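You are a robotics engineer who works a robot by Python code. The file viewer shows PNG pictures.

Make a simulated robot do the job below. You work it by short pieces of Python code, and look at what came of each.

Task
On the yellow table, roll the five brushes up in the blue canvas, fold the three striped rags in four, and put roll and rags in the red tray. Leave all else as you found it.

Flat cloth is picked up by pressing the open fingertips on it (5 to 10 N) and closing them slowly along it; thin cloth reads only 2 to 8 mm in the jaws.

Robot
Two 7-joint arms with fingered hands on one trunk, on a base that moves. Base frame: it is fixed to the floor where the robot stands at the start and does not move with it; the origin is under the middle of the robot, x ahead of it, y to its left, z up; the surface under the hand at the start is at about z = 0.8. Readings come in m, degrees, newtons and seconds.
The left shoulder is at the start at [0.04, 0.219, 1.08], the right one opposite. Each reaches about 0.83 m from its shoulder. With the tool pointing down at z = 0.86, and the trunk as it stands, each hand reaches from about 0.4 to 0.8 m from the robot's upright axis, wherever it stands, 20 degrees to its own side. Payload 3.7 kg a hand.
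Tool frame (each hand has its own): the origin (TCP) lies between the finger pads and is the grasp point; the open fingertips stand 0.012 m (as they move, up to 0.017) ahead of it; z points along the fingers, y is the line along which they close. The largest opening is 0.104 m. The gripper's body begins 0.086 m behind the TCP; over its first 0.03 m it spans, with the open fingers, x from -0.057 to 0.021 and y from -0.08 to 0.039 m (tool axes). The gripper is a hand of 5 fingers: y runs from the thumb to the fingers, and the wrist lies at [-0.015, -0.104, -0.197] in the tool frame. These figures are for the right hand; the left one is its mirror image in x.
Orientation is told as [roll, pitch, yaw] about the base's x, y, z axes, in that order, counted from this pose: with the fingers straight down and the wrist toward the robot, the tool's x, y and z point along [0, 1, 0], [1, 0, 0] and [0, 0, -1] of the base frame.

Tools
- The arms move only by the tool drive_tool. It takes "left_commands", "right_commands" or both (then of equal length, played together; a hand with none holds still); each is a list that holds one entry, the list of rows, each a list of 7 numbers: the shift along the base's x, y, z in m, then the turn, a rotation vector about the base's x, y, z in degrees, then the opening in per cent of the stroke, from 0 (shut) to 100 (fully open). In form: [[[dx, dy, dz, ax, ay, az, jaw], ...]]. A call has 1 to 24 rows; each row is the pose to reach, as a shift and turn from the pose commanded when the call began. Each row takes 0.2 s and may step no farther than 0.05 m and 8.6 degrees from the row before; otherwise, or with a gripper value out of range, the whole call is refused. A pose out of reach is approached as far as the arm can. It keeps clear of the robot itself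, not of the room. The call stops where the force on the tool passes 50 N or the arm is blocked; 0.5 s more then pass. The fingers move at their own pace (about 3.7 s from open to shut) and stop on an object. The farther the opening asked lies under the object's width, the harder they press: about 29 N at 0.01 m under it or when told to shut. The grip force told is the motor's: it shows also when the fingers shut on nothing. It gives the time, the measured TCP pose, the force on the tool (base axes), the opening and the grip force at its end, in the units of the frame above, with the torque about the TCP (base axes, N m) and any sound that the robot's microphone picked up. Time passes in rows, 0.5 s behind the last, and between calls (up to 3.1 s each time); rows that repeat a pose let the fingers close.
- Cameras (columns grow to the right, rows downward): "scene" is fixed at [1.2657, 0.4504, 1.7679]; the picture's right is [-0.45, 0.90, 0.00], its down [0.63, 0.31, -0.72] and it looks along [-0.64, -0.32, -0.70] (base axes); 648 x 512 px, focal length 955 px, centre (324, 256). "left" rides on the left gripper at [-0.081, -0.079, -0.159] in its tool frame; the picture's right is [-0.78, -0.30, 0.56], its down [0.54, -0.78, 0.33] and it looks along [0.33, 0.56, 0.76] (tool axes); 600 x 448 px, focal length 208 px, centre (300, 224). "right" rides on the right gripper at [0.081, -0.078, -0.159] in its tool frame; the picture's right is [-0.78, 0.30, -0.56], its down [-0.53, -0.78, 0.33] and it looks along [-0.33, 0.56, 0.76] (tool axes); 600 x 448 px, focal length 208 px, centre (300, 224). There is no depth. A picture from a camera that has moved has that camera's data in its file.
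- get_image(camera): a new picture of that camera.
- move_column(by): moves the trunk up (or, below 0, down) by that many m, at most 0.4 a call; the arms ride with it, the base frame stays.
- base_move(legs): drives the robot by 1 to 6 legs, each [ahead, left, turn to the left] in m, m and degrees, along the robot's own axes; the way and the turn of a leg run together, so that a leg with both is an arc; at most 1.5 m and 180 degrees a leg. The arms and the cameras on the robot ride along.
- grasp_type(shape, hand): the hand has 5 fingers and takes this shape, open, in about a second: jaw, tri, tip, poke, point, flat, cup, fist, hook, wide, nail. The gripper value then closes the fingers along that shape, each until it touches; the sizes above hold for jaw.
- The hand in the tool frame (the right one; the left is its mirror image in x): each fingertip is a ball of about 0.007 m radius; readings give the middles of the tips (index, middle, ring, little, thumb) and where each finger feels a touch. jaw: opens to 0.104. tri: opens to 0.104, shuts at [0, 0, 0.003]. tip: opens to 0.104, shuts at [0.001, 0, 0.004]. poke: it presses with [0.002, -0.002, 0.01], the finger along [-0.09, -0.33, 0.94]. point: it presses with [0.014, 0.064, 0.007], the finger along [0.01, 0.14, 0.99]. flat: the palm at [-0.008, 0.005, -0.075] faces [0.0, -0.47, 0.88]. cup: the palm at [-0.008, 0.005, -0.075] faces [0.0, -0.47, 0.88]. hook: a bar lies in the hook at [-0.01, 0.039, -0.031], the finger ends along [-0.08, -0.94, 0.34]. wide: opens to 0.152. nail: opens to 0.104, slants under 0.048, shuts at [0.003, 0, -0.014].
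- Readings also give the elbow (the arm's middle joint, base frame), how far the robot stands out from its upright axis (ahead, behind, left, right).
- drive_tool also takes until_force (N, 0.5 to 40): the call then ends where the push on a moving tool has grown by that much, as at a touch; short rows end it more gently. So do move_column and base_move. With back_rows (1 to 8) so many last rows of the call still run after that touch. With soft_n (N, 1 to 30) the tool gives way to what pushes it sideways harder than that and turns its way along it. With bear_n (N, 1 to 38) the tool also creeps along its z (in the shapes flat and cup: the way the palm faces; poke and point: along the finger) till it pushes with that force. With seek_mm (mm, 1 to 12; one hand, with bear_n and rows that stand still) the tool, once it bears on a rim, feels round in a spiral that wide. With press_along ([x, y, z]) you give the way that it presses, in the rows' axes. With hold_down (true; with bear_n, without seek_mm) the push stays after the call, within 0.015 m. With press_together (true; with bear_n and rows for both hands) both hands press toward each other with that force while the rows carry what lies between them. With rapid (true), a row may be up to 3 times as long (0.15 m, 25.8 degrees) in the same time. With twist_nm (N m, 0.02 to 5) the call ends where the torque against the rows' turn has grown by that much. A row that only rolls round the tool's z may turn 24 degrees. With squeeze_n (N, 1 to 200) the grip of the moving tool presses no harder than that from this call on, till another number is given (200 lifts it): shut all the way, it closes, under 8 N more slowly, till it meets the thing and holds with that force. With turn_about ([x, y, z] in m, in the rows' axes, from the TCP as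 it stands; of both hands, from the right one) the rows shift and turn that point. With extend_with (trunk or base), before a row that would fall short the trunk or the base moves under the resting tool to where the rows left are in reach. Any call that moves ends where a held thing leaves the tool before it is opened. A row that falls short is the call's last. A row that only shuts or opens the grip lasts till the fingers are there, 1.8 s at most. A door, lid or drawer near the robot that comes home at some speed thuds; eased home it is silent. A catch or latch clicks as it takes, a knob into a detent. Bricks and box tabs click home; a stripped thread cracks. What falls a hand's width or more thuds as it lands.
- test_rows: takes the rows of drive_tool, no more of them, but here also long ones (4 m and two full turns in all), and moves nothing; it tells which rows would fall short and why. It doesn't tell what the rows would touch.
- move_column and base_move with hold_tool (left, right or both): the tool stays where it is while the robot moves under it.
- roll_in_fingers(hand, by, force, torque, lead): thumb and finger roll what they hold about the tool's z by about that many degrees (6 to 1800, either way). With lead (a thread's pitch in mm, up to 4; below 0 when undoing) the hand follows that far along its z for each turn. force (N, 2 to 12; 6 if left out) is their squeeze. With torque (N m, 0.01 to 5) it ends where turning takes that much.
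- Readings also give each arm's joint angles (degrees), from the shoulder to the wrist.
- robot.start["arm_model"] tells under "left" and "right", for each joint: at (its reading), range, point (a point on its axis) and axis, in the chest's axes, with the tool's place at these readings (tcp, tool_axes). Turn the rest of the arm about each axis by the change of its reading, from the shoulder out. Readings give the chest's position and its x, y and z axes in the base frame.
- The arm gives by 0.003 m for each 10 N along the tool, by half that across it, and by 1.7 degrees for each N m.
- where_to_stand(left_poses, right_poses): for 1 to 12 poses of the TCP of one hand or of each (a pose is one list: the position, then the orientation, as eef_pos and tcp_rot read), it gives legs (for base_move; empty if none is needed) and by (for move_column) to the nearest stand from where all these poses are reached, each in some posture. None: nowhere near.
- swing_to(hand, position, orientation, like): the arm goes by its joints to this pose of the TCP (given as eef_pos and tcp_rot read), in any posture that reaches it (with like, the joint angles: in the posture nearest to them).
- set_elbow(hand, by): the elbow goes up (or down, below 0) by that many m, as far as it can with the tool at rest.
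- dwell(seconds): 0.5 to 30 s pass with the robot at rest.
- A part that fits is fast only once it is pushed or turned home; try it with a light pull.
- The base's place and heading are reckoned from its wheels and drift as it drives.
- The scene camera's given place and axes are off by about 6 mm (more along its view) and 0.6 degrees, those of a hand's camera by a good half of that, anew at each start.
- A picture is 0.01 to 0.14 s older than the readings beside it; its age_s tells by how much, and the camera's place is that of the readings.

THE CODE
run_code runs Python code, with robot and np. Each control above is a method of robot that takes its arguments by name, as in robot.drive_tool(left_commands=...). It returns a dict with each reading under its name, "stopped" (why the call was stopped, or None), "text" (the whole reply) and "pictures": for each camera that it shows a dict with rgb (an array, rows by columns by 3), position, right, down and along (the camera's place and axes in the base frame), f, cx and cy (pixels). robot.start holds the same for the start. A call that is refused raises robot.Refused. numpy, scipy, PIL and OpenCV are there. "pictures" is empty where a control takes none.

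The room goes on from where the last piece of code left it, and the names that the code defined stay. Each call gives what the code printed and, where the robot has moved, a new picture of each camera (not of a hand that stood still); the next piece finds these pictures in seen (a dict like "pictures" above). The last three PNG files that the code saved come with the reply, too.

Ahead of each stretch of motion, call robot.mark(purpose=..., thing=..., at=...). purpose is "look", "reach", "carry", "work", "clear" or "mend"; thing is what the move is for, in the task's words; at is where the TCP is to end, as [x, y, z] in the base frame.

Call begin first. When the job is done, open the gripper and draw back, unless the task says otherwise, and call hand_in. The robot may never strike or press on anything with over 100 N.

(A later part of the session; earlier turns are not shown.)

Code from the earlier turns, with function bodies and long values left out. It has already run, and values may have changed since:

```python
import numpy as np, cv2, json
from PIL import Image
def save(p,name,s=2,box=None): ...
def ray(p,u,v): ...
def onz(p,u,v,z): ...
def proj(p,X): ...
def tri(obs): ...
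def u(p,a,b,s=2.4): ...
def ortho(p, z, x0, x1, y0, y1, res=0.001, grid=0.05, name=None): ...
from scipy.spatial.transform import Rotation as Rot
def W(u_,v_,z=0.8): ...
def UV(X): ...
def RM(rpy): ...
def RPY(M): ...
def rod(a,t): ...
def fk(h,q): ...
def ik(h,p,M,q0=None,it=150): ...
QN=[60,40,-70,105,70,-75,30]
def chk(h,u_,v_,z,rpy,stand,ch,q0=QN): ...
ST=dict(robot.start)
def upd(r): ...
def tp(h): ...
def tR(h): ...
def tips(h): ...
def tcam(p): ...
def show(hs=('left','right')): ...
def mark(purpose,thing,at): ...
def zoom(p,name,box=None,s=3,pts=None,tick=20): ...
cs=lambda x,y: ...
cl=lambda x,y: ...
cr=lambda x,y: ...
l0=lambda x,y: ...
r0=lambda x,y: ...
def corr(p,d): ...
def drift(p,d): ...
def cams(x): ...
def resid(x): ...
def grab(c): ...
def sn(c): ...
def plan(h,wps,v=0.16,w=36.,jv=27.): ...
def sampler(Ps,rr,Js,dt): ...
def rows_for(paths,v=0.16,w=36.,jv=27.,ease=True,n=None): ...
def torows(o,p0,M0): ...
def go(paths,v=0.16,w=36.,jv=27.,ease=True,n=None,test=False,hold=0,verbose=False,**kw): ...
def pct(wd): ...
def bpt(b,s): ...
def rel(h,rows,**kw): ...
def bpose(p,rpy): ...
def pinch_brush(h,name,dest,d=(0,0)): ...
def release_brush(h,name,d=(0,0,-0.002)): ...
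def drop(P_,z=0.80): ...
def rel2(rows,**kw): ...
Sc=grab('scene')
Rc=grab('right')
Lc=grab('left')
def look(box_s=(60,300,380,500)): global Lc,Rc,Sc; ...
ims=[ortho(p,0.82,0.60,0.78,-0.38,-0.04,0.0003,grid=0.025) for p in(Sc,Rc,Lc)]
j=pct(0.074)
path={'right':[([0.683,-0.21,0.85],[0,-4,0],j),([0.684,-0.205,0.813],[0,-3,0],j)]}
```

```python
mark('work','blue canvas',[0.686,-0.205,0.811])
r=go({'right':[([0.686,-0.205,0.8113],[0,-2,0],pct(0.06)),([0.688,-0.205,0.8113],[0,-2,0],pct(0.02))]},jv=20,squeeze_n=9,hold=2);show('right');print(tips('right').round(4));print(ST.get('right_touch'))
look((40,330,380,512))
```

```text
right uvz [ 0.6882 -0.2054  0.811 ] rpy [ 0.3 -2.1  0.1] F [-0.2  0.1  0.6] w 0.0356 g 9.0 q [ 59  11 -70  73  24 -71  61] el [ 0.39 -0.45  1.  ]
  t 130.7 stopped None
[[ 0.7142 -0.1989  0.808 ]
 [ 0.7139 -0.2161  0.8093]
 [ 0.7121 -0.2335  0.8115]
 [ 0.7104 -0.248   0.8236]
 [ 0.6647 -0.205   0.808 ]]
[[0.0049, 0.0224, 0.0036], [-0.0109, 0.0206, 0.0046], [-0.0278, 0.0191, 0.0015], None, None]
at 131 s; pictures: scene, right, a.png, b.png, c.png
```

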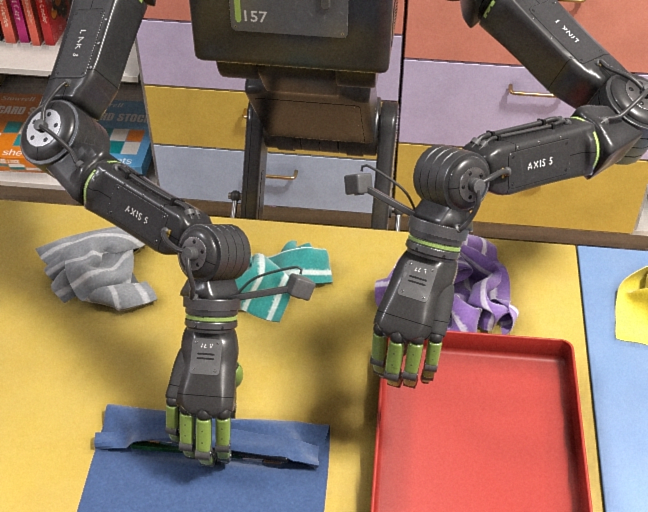

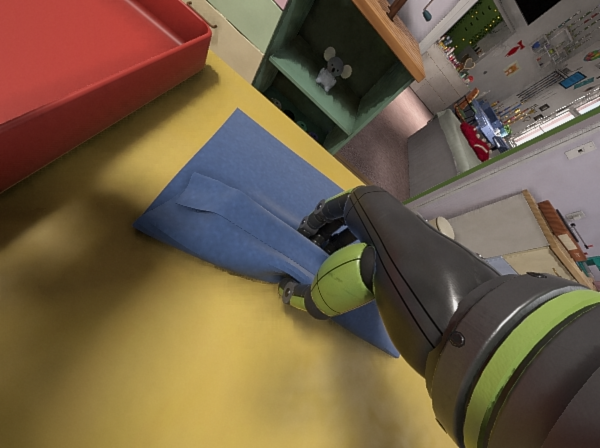

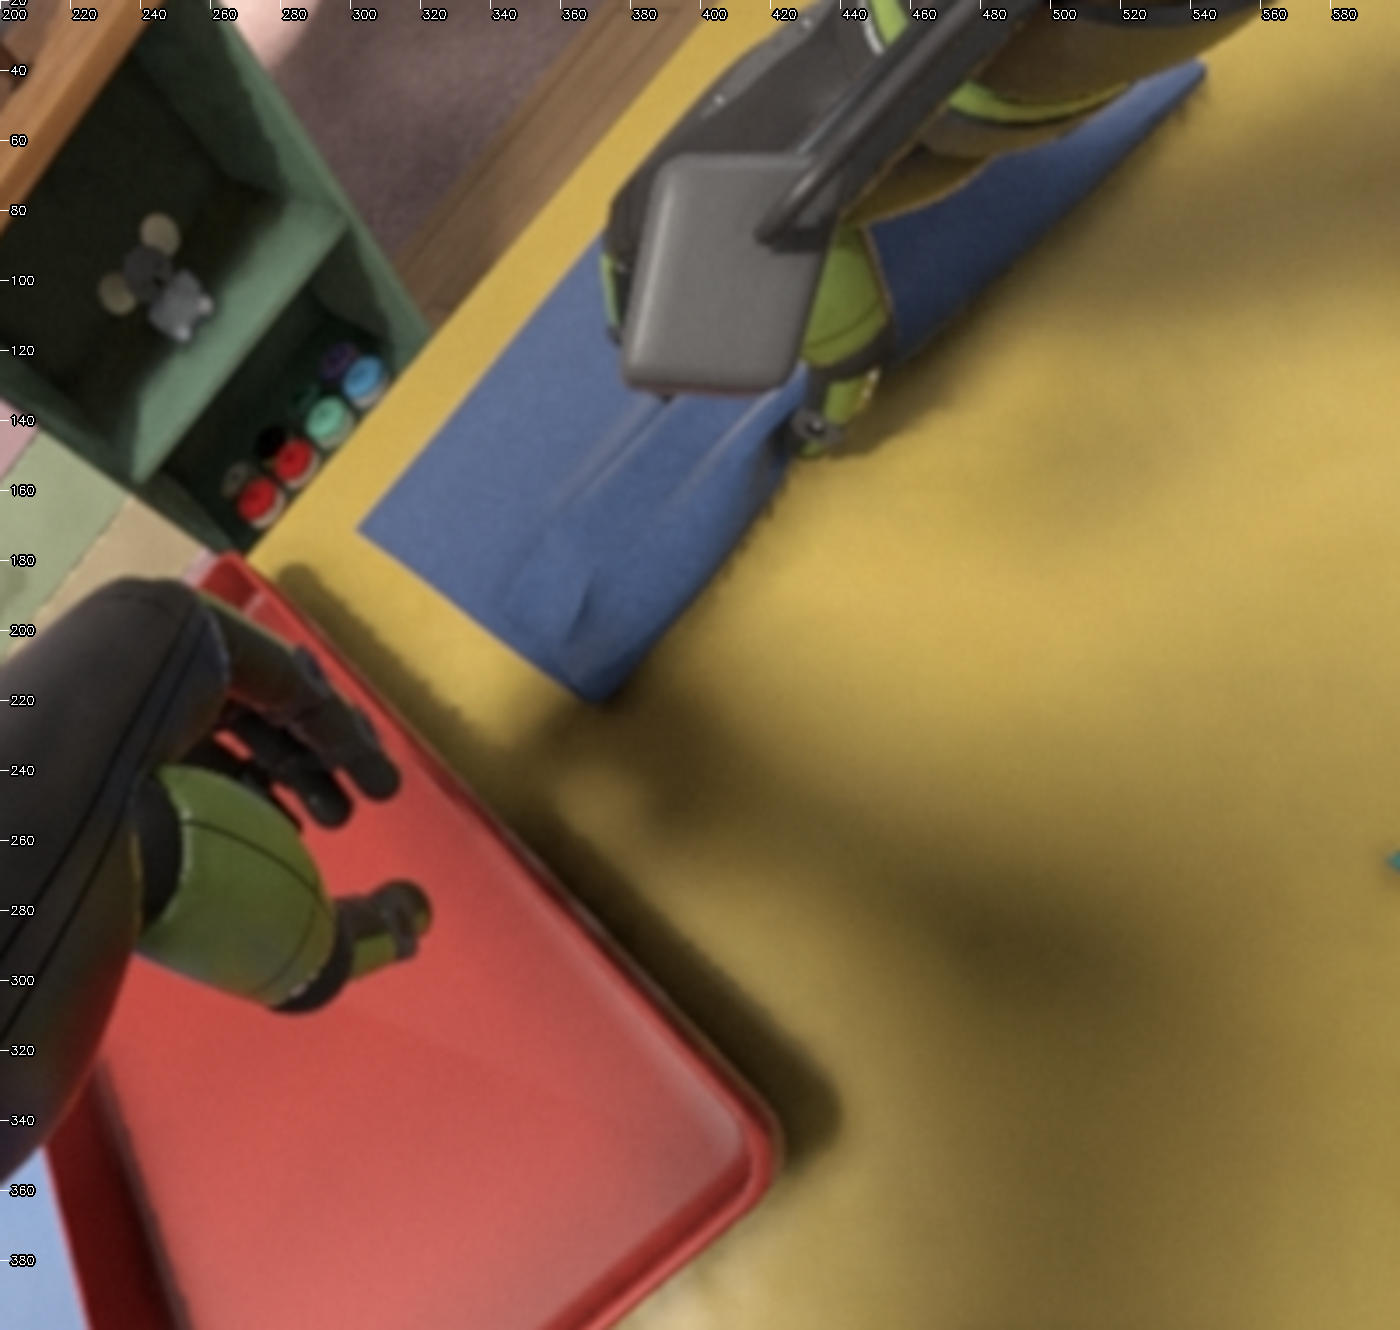

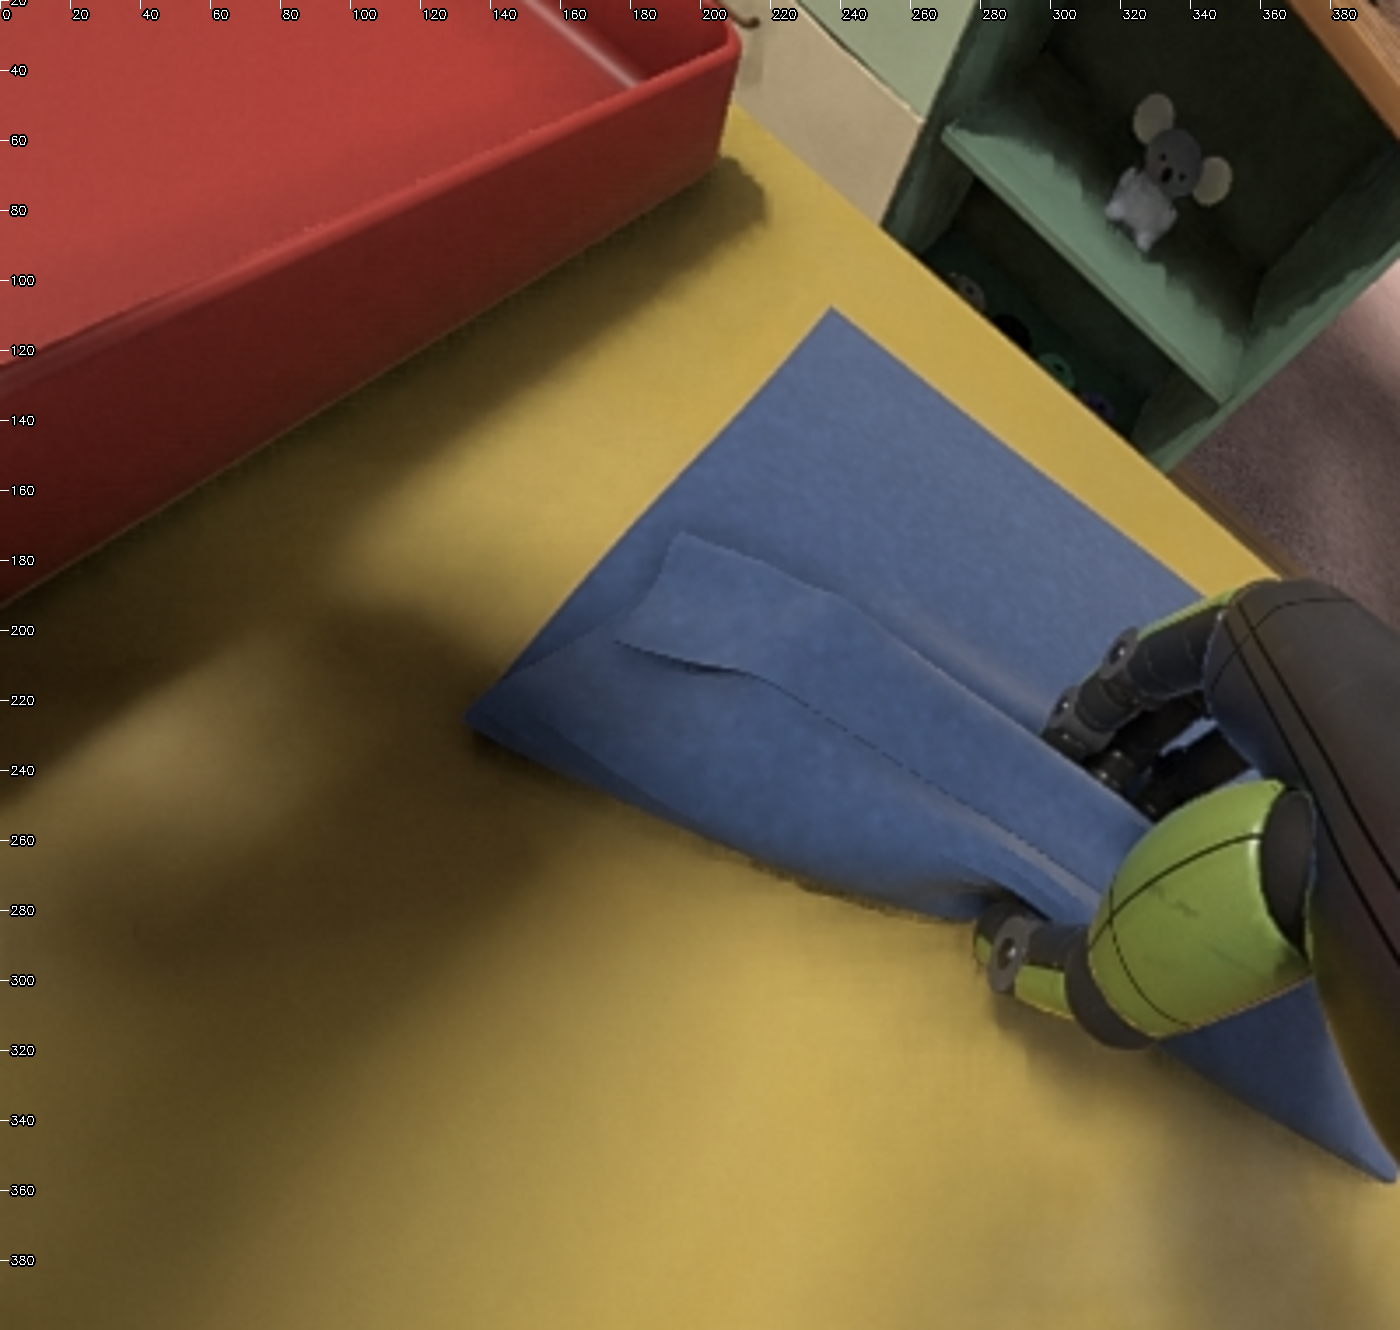

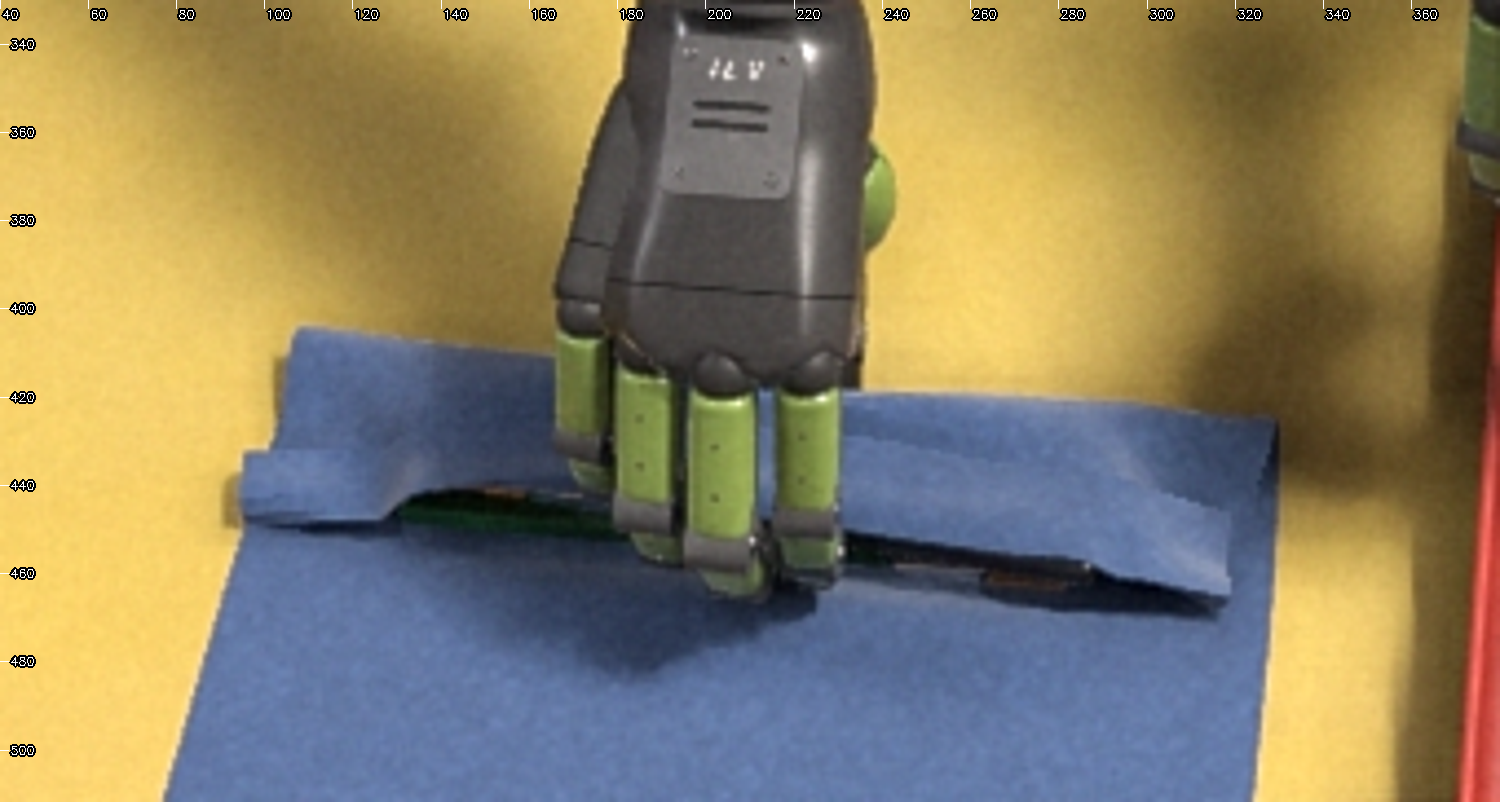

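```python
mark('work','blue canvas',[0.585,-0.205,0.812])
r=go({'right':[([0.585,-0.207,0.8122],[0,-1,0],None)],'left':[([0.63,0.02,0.905],[0,0,-35],None)]},v=0.07);show();print(ST.get('right_touch'))
look((40,290,380,512))
```

```text
left uvz [0.6298 0.0203 0.9054] rpy [  0.1   0.  -35. ] F [0.4 0.6 0.4] w 0.0205 g 0.0 q [ 61  50 -60  96  69 -62   5] el [0.31 0.26 1.07]
right uvz [ 0.5855 -0.2075  0.8113] rpy [-0.1 -0.9  0. ] F [0.3 0.3 0.1] w 0.0356 g 9.4 q [ 52  19 -72  98  19 -85  70] el [ 0.37 -0.49  0.98]
  t 133.3 stopped None
[[0.0058, 0.0224, 0.004], [-0.0111, 0.021, 0.0046], [-0.0281, 0.019, 0.0013], None, [-0.0005, -0.0173, 0.0031]]
at 133 s; pictures: scene, right, left, a.png, b.png, c.png
```

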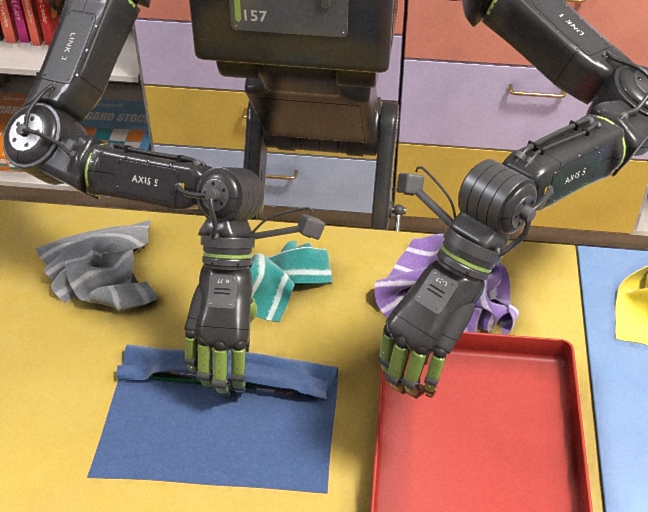

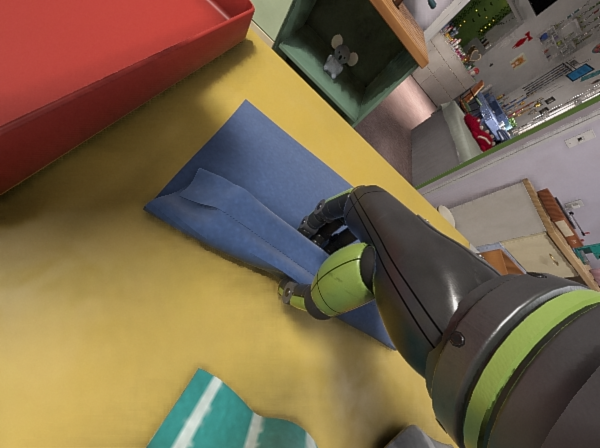

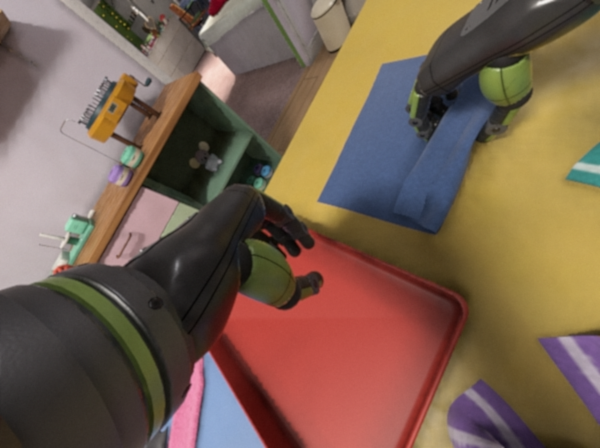

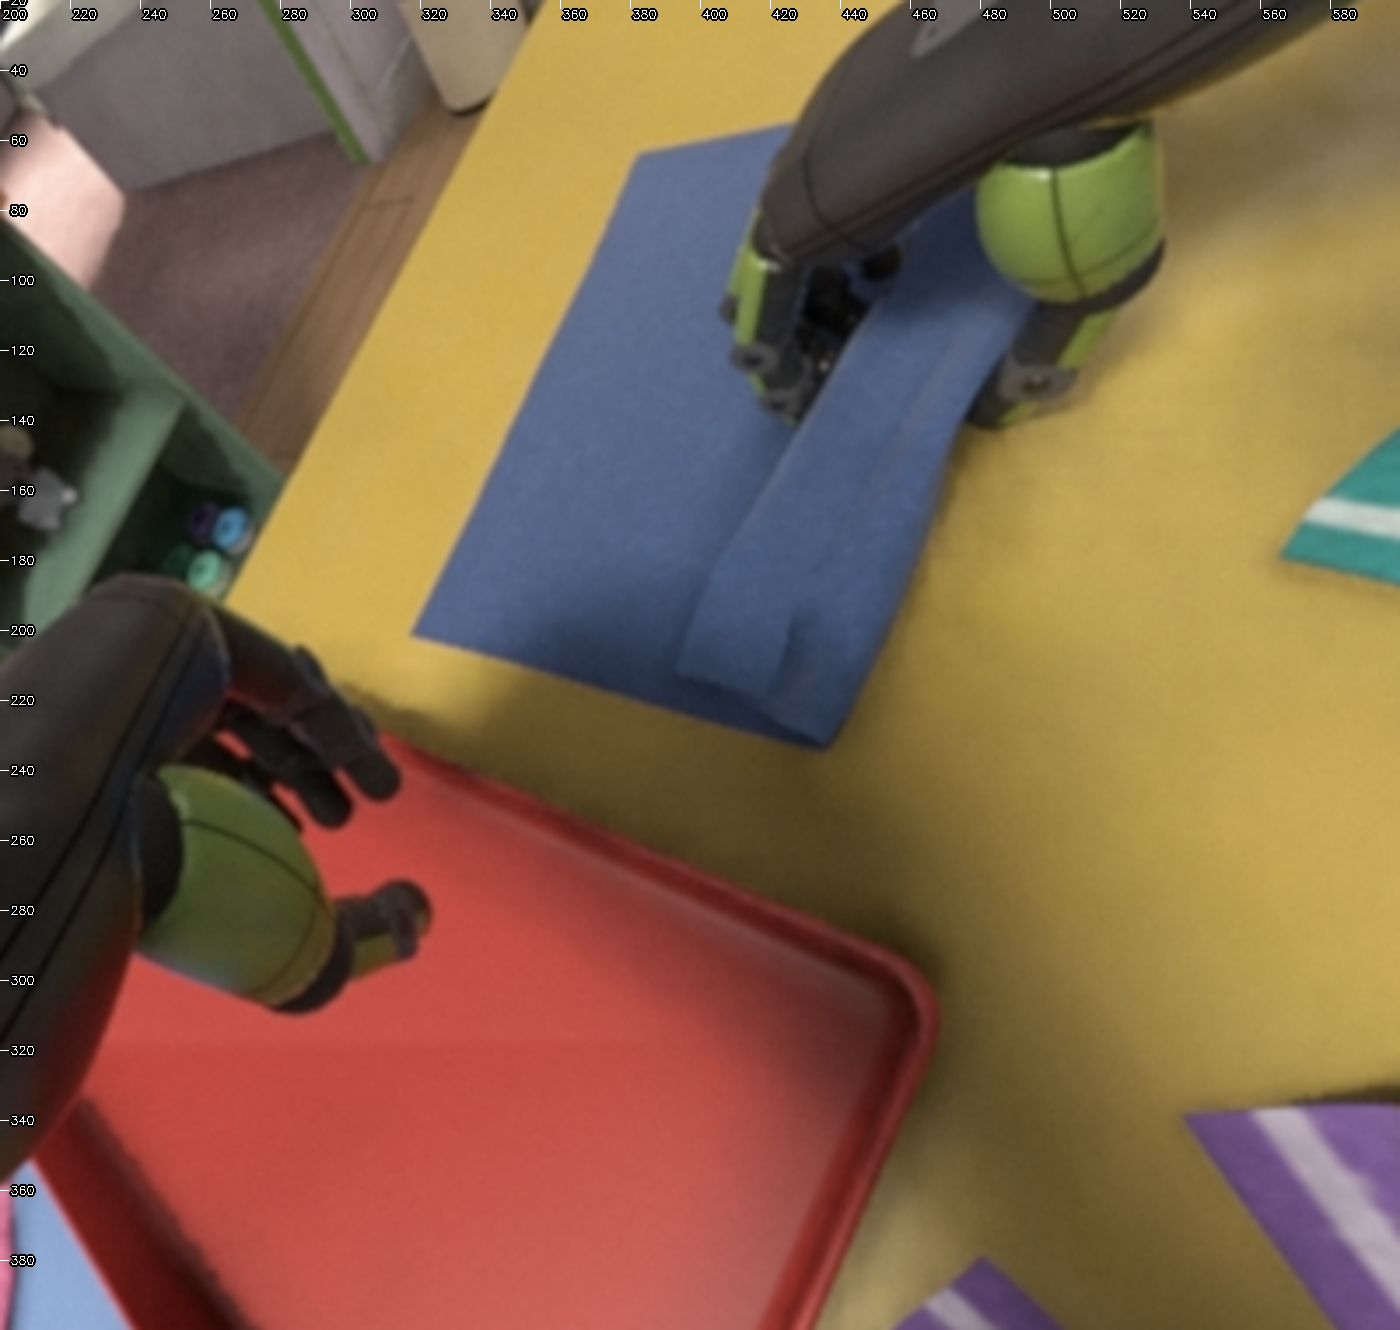

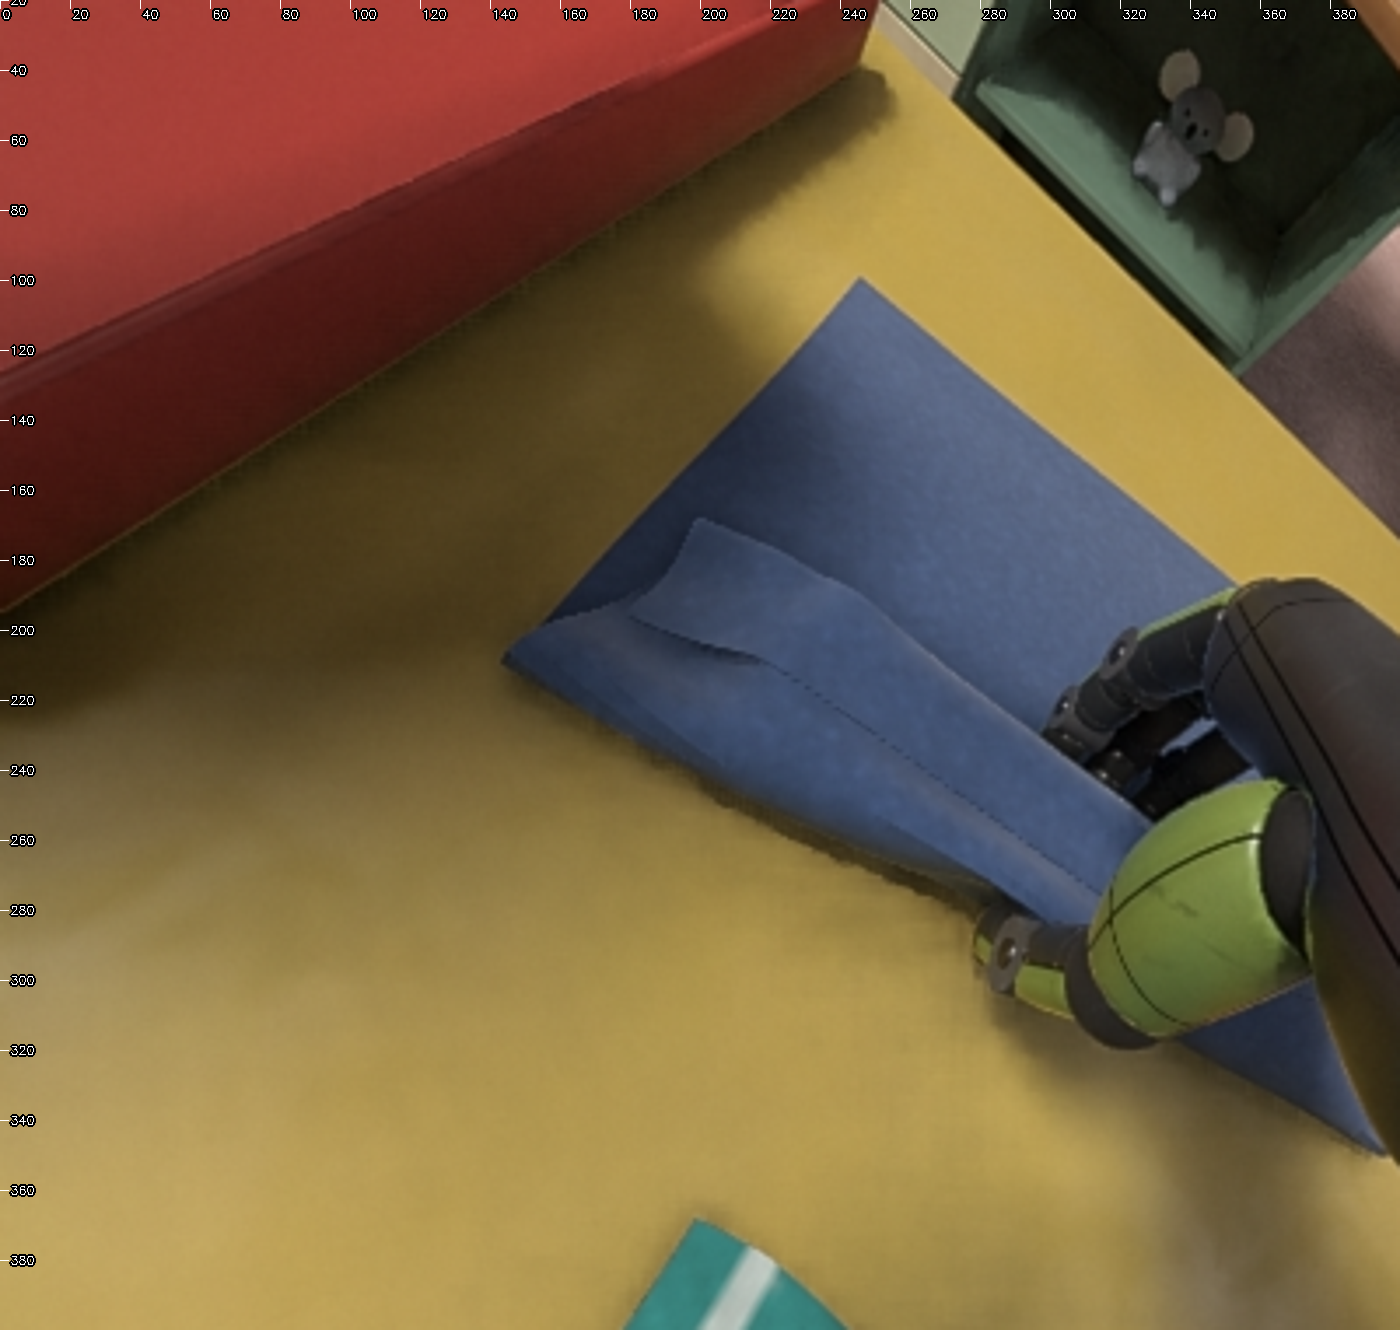

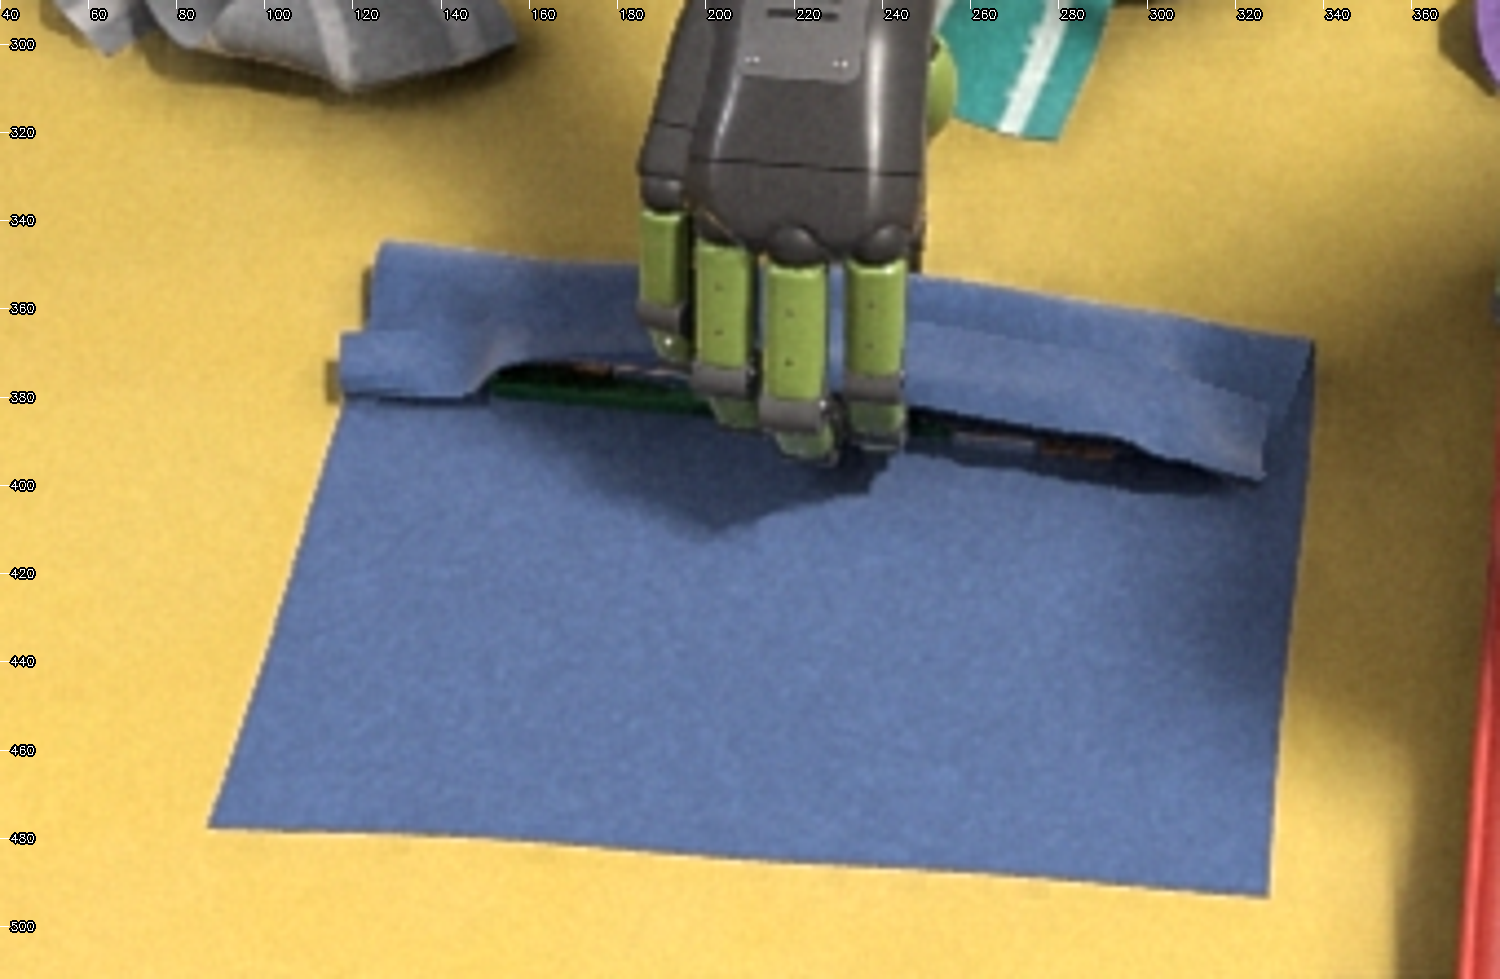

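```python
for q in [(87,478),(210,484),(328,493),(151,381),(293,396),(127,345),(337,367)]: print(q,onz(Sc,*q,0.799).round(4))
print(onz(Rc,246,99,0.799).round(4),onz(Lc,317,201,0.799).round(4),onz(Lc,382,64,0.799).round(4))
stand=(0.083,-0.192)
def lean(h,yaw,l,tilt=0.):
    "yaw about z, then lean the wrist toward the robot by l degrees; tilt: thumb side down"
    return Rot.from_euler('y',-l,degrees=True).as_matrix()@RM([0,-tilt,yaw])
def chkM(h,p,M,stand=stand,ch=1.162):
    q,e,el=ik(h,np.array([p[0]-stand[0],p[1]-stand[1],p[2]-ch]),M,QN)
    return ('ok ' if e<0.002 else 'NO ')+'%.3f '%e+str(q.round(0).astype(int))+' el '+str((el+[stand[0],stand[1],ch]).round(2))
for st,ch in(((0.083,-0.192),1.162),((0.083,-0.192),1.08),((0.125,-0.192),1.162)):
  print(st,ch)
  for yaw,l in((90,0),(90,8),(75,0),(75,6)):
    print(yaw,l,chkM('left',[0.727,-0.11,0.81],lean('left',-yaw,l),st,ch),chkM('right',[0.727,-0.31,0.81],lean('right',yaw,l),st,ch))
  print('end',chkM('left',[0.53,-0.11,0.82],lean('left',-90,42),st,ch),chkM('right',[0.53,-0.31,0.82],lean('right',90,42),st,ch))
```

```text
(87, 478) [ 0.7592 -0.3476  0.799 ]
(210, 484) [ 0.7489 -0.2028  0.799 ]
(328, 493) [ 0.7433 -0.0648  0.799 ]
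(151, 381) [ 0.6093 -0.3101  0.799 ]
(293, 396) [ 0.61   -0.1261  0.799 ]
(127, 345) [ 0.5544 -0.3572  0.799 ]
(337, 367) [ 0.5563 -0.0765  0.799 ]
[ 0.7337 -0.0793  0.799 ] [ 0.7421 -0.0658  0.799 ] [ 0.7571 -0.3468  0.799 ]
(0.083, -0.192) 1.162
90 0 NO 0.028 [ 72   4 -61  17  96 -74 -88] el [0.43 0.03 1.07] NO 0.027 [ 72   7 -60  17  96 -76 -90] el [ 0.42 -0.43  1.07]
90 8 NO 0.002 [ 73   0 -54   8  91 -70 -98] el [0.43 0.01 1.08] ok 0.002 [  73    3  -53    8   91  -72 -100] el [ 0.43 -0.41  1.08]
75 0 NO 0.002 [ 73   0 -54   8  90 -67 -80] el [0.43 0.01 1.08] ok 0.002 [ 73   3 -53   8  90 -69 -83] el [ 0.43 -0.41  1.08]
75 6 ok 0.000 [ 67  11 -61  34  91 -60 -69] el [0.41 0.07 1.05] ok 0.000 [ 66  15 -60  35  92 -62 -72] el [ 0.41 -0.48  1.05]
end ok 0.000 [ 51  50 -83 119  26 -34 -17] el [0.29 0.26 1.03] ok 0.000 [ 50  56 -82 119  32 -29 -23] el [ 0.27 -0.66  1.04]
(0.083, -0.192) 1.08
90 0 NO 0.014 [ 79   4 -60  17  95 -81 -83] el [0.43 0.03 1.03] NO 0.014 [ 79   7 -59  17  95 -83 -86] el [ 0.43 -0.43  1.03]
90 8 ok 0.000 [ 76  10 -61  31  95 -74 -80] el [0.43 0.06 1.01] ok 0.000 [ 75  14 -60  32  96 -76 -83] el [ 0.43 -0.47  1.01]
75 0 ok 0.000 [ 76  10 -61  31  93 -72 -63] el [0.43 0.06 1.01] ok 0.000 [ 75  14 -60  32  94 -74 -66] el [ 0.43 -0.47  1.01]
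75 6 ok 0.000 [ 72  16 -61  45  90 -66 -58] el [0.42 0.1  1.  ] ok 0.000 [ 72  20 -61  46  91 -68 -61] el [ 0.41 -0.5   1.  ]
end ok 0.000 [ 60  53 -78 127  40 -43 -20] el [0.3  0.27 0.98] ok 0.000 [ 59  60 -77 128  46 -38 -26] el [ 0.28 -0.68  0.99]
(0.125, -0.192) 1.162
90 0 ok 0.000 [ 68   9 -62  29  96 -74 -81] el [0.46 0.06 1.06] ok 0.000 [ 68  13 -62  30  97 -76 -83] el [ 0.46 -0.47  1.06]
90 8 ok 0.000 [ 64  18 -64  48  93 -66 -75] el [0.44 0.11 1.04] ok 0.000 [ 64  21 -63  48  95 -67 -78] el [ 0.44 -0.51  1.04]
75 0 ok 0.000 [ 64  17 -63  48  91 -64 -58] el [0.44 0.11 1.04] ok 0.000 [ 64  21 -62  48  92 -65 -61] el [ 0.44 -0.51  1.04]
75 6 ok 0.000 [ 62  22 -65  57  88 -57 -55] el [0.43 0.13 1.03] ok 0.000 [ 61  25 -63  58  90 -59 -59] el [ 0.43 -0.53  1.03]
end ok 0.000 [ 47  53 -84 127  18 -38 -11] el [0.32 0.27 1.02] ok 0.000 [ 46  60 -82 127  22 -32 -15] el [ 0.29 -0.68  1.04]
at 133 s; pictures: none, as the robot has not moved
```

```python
mark('clear','blue canvas',[0.59,-0.207,0.86])
j=pct(0.062)
r=go({'right':[([0.588,-0.207,0.8125],None,j),([0.590,-0.207,0.855],None,j)]},v=0.08)
mark('reach','blue canvas',[0.738,-0.326,0.81])
j=pct(0.028)
ML,MR=lean('left',-55,2,2.5),lean('right',55,2,2.5)
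pl,pr=np.array([0.7225,-0.090,0.822]),np.array([0.738,-0.325,0.822])
path={'left':[(pl+[-0.01,0.01,0.06],ML,j),(pl,ML,j)],'right':[(pr+[-0.03,0.01,0.045],lean('right',45,2,2.5),j),(pr,MR,j)]}
r=go(path,test=True)
if 'every row' in r['text']:
    r=go(path);show()
    Sc=grab('scene');Rc=grab('right');Lc=grab('left')
    zoom(Lc,'a.png',(200,100,560,380),4,drop(tips('left')[[0,1,2,4]]))
    zoom(Rc,'b.png',(40,100,400,380),4,drop(tips('right')[[0,1,2,4]]))
    zoom(Sc,'c.png',(40,300,380,512),4.4,np.vstack([drop(tips(h)[[0,1,2,4]]) for h in('left','right')]))
```

```text
10 rows: every row is in reach
left fingertips at the last pose, as now bent (base frame): [[0.723, 0.138, 0.819], [0.733, 0.152, 0.819], [0.744, 0.165, 0.824], [0.752, 0.177, 0.837], [0.697, 0.164, 0.818]]
right fingertips at the last pose, as now bent (base frame): [[0.809, -0.024, 0.82], [0.825, -0.029, 0.821], [0.841, -0.034, 0.825], [0.856, -0.035, 0.838], [0.794, -0.1, 0.816]]
left uvz [ 0.7229 -0.0919  0.8217] rpy [  1.6  -3.5 -54.9] F [0.2 0.2 0.6] w 0.0257 g 0.0 q [ 63  22 -62  55  80 -53 -35] el [0.39 0.13 1.03]
right uvz [ 0.7381 -0.3252  0.8211] rpy [-1.6 -3.5 55. ] F [ 0.1 -0.1  0.1] w 0.0289 g 0.0 q [ 64  22 -61  48  85 -54 -44] el [ 0.4  -0.51  1.04]
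  t 139.6 stopped None
at 140 s; pictures: scene, right, left, a.png, b.png, c.png
```

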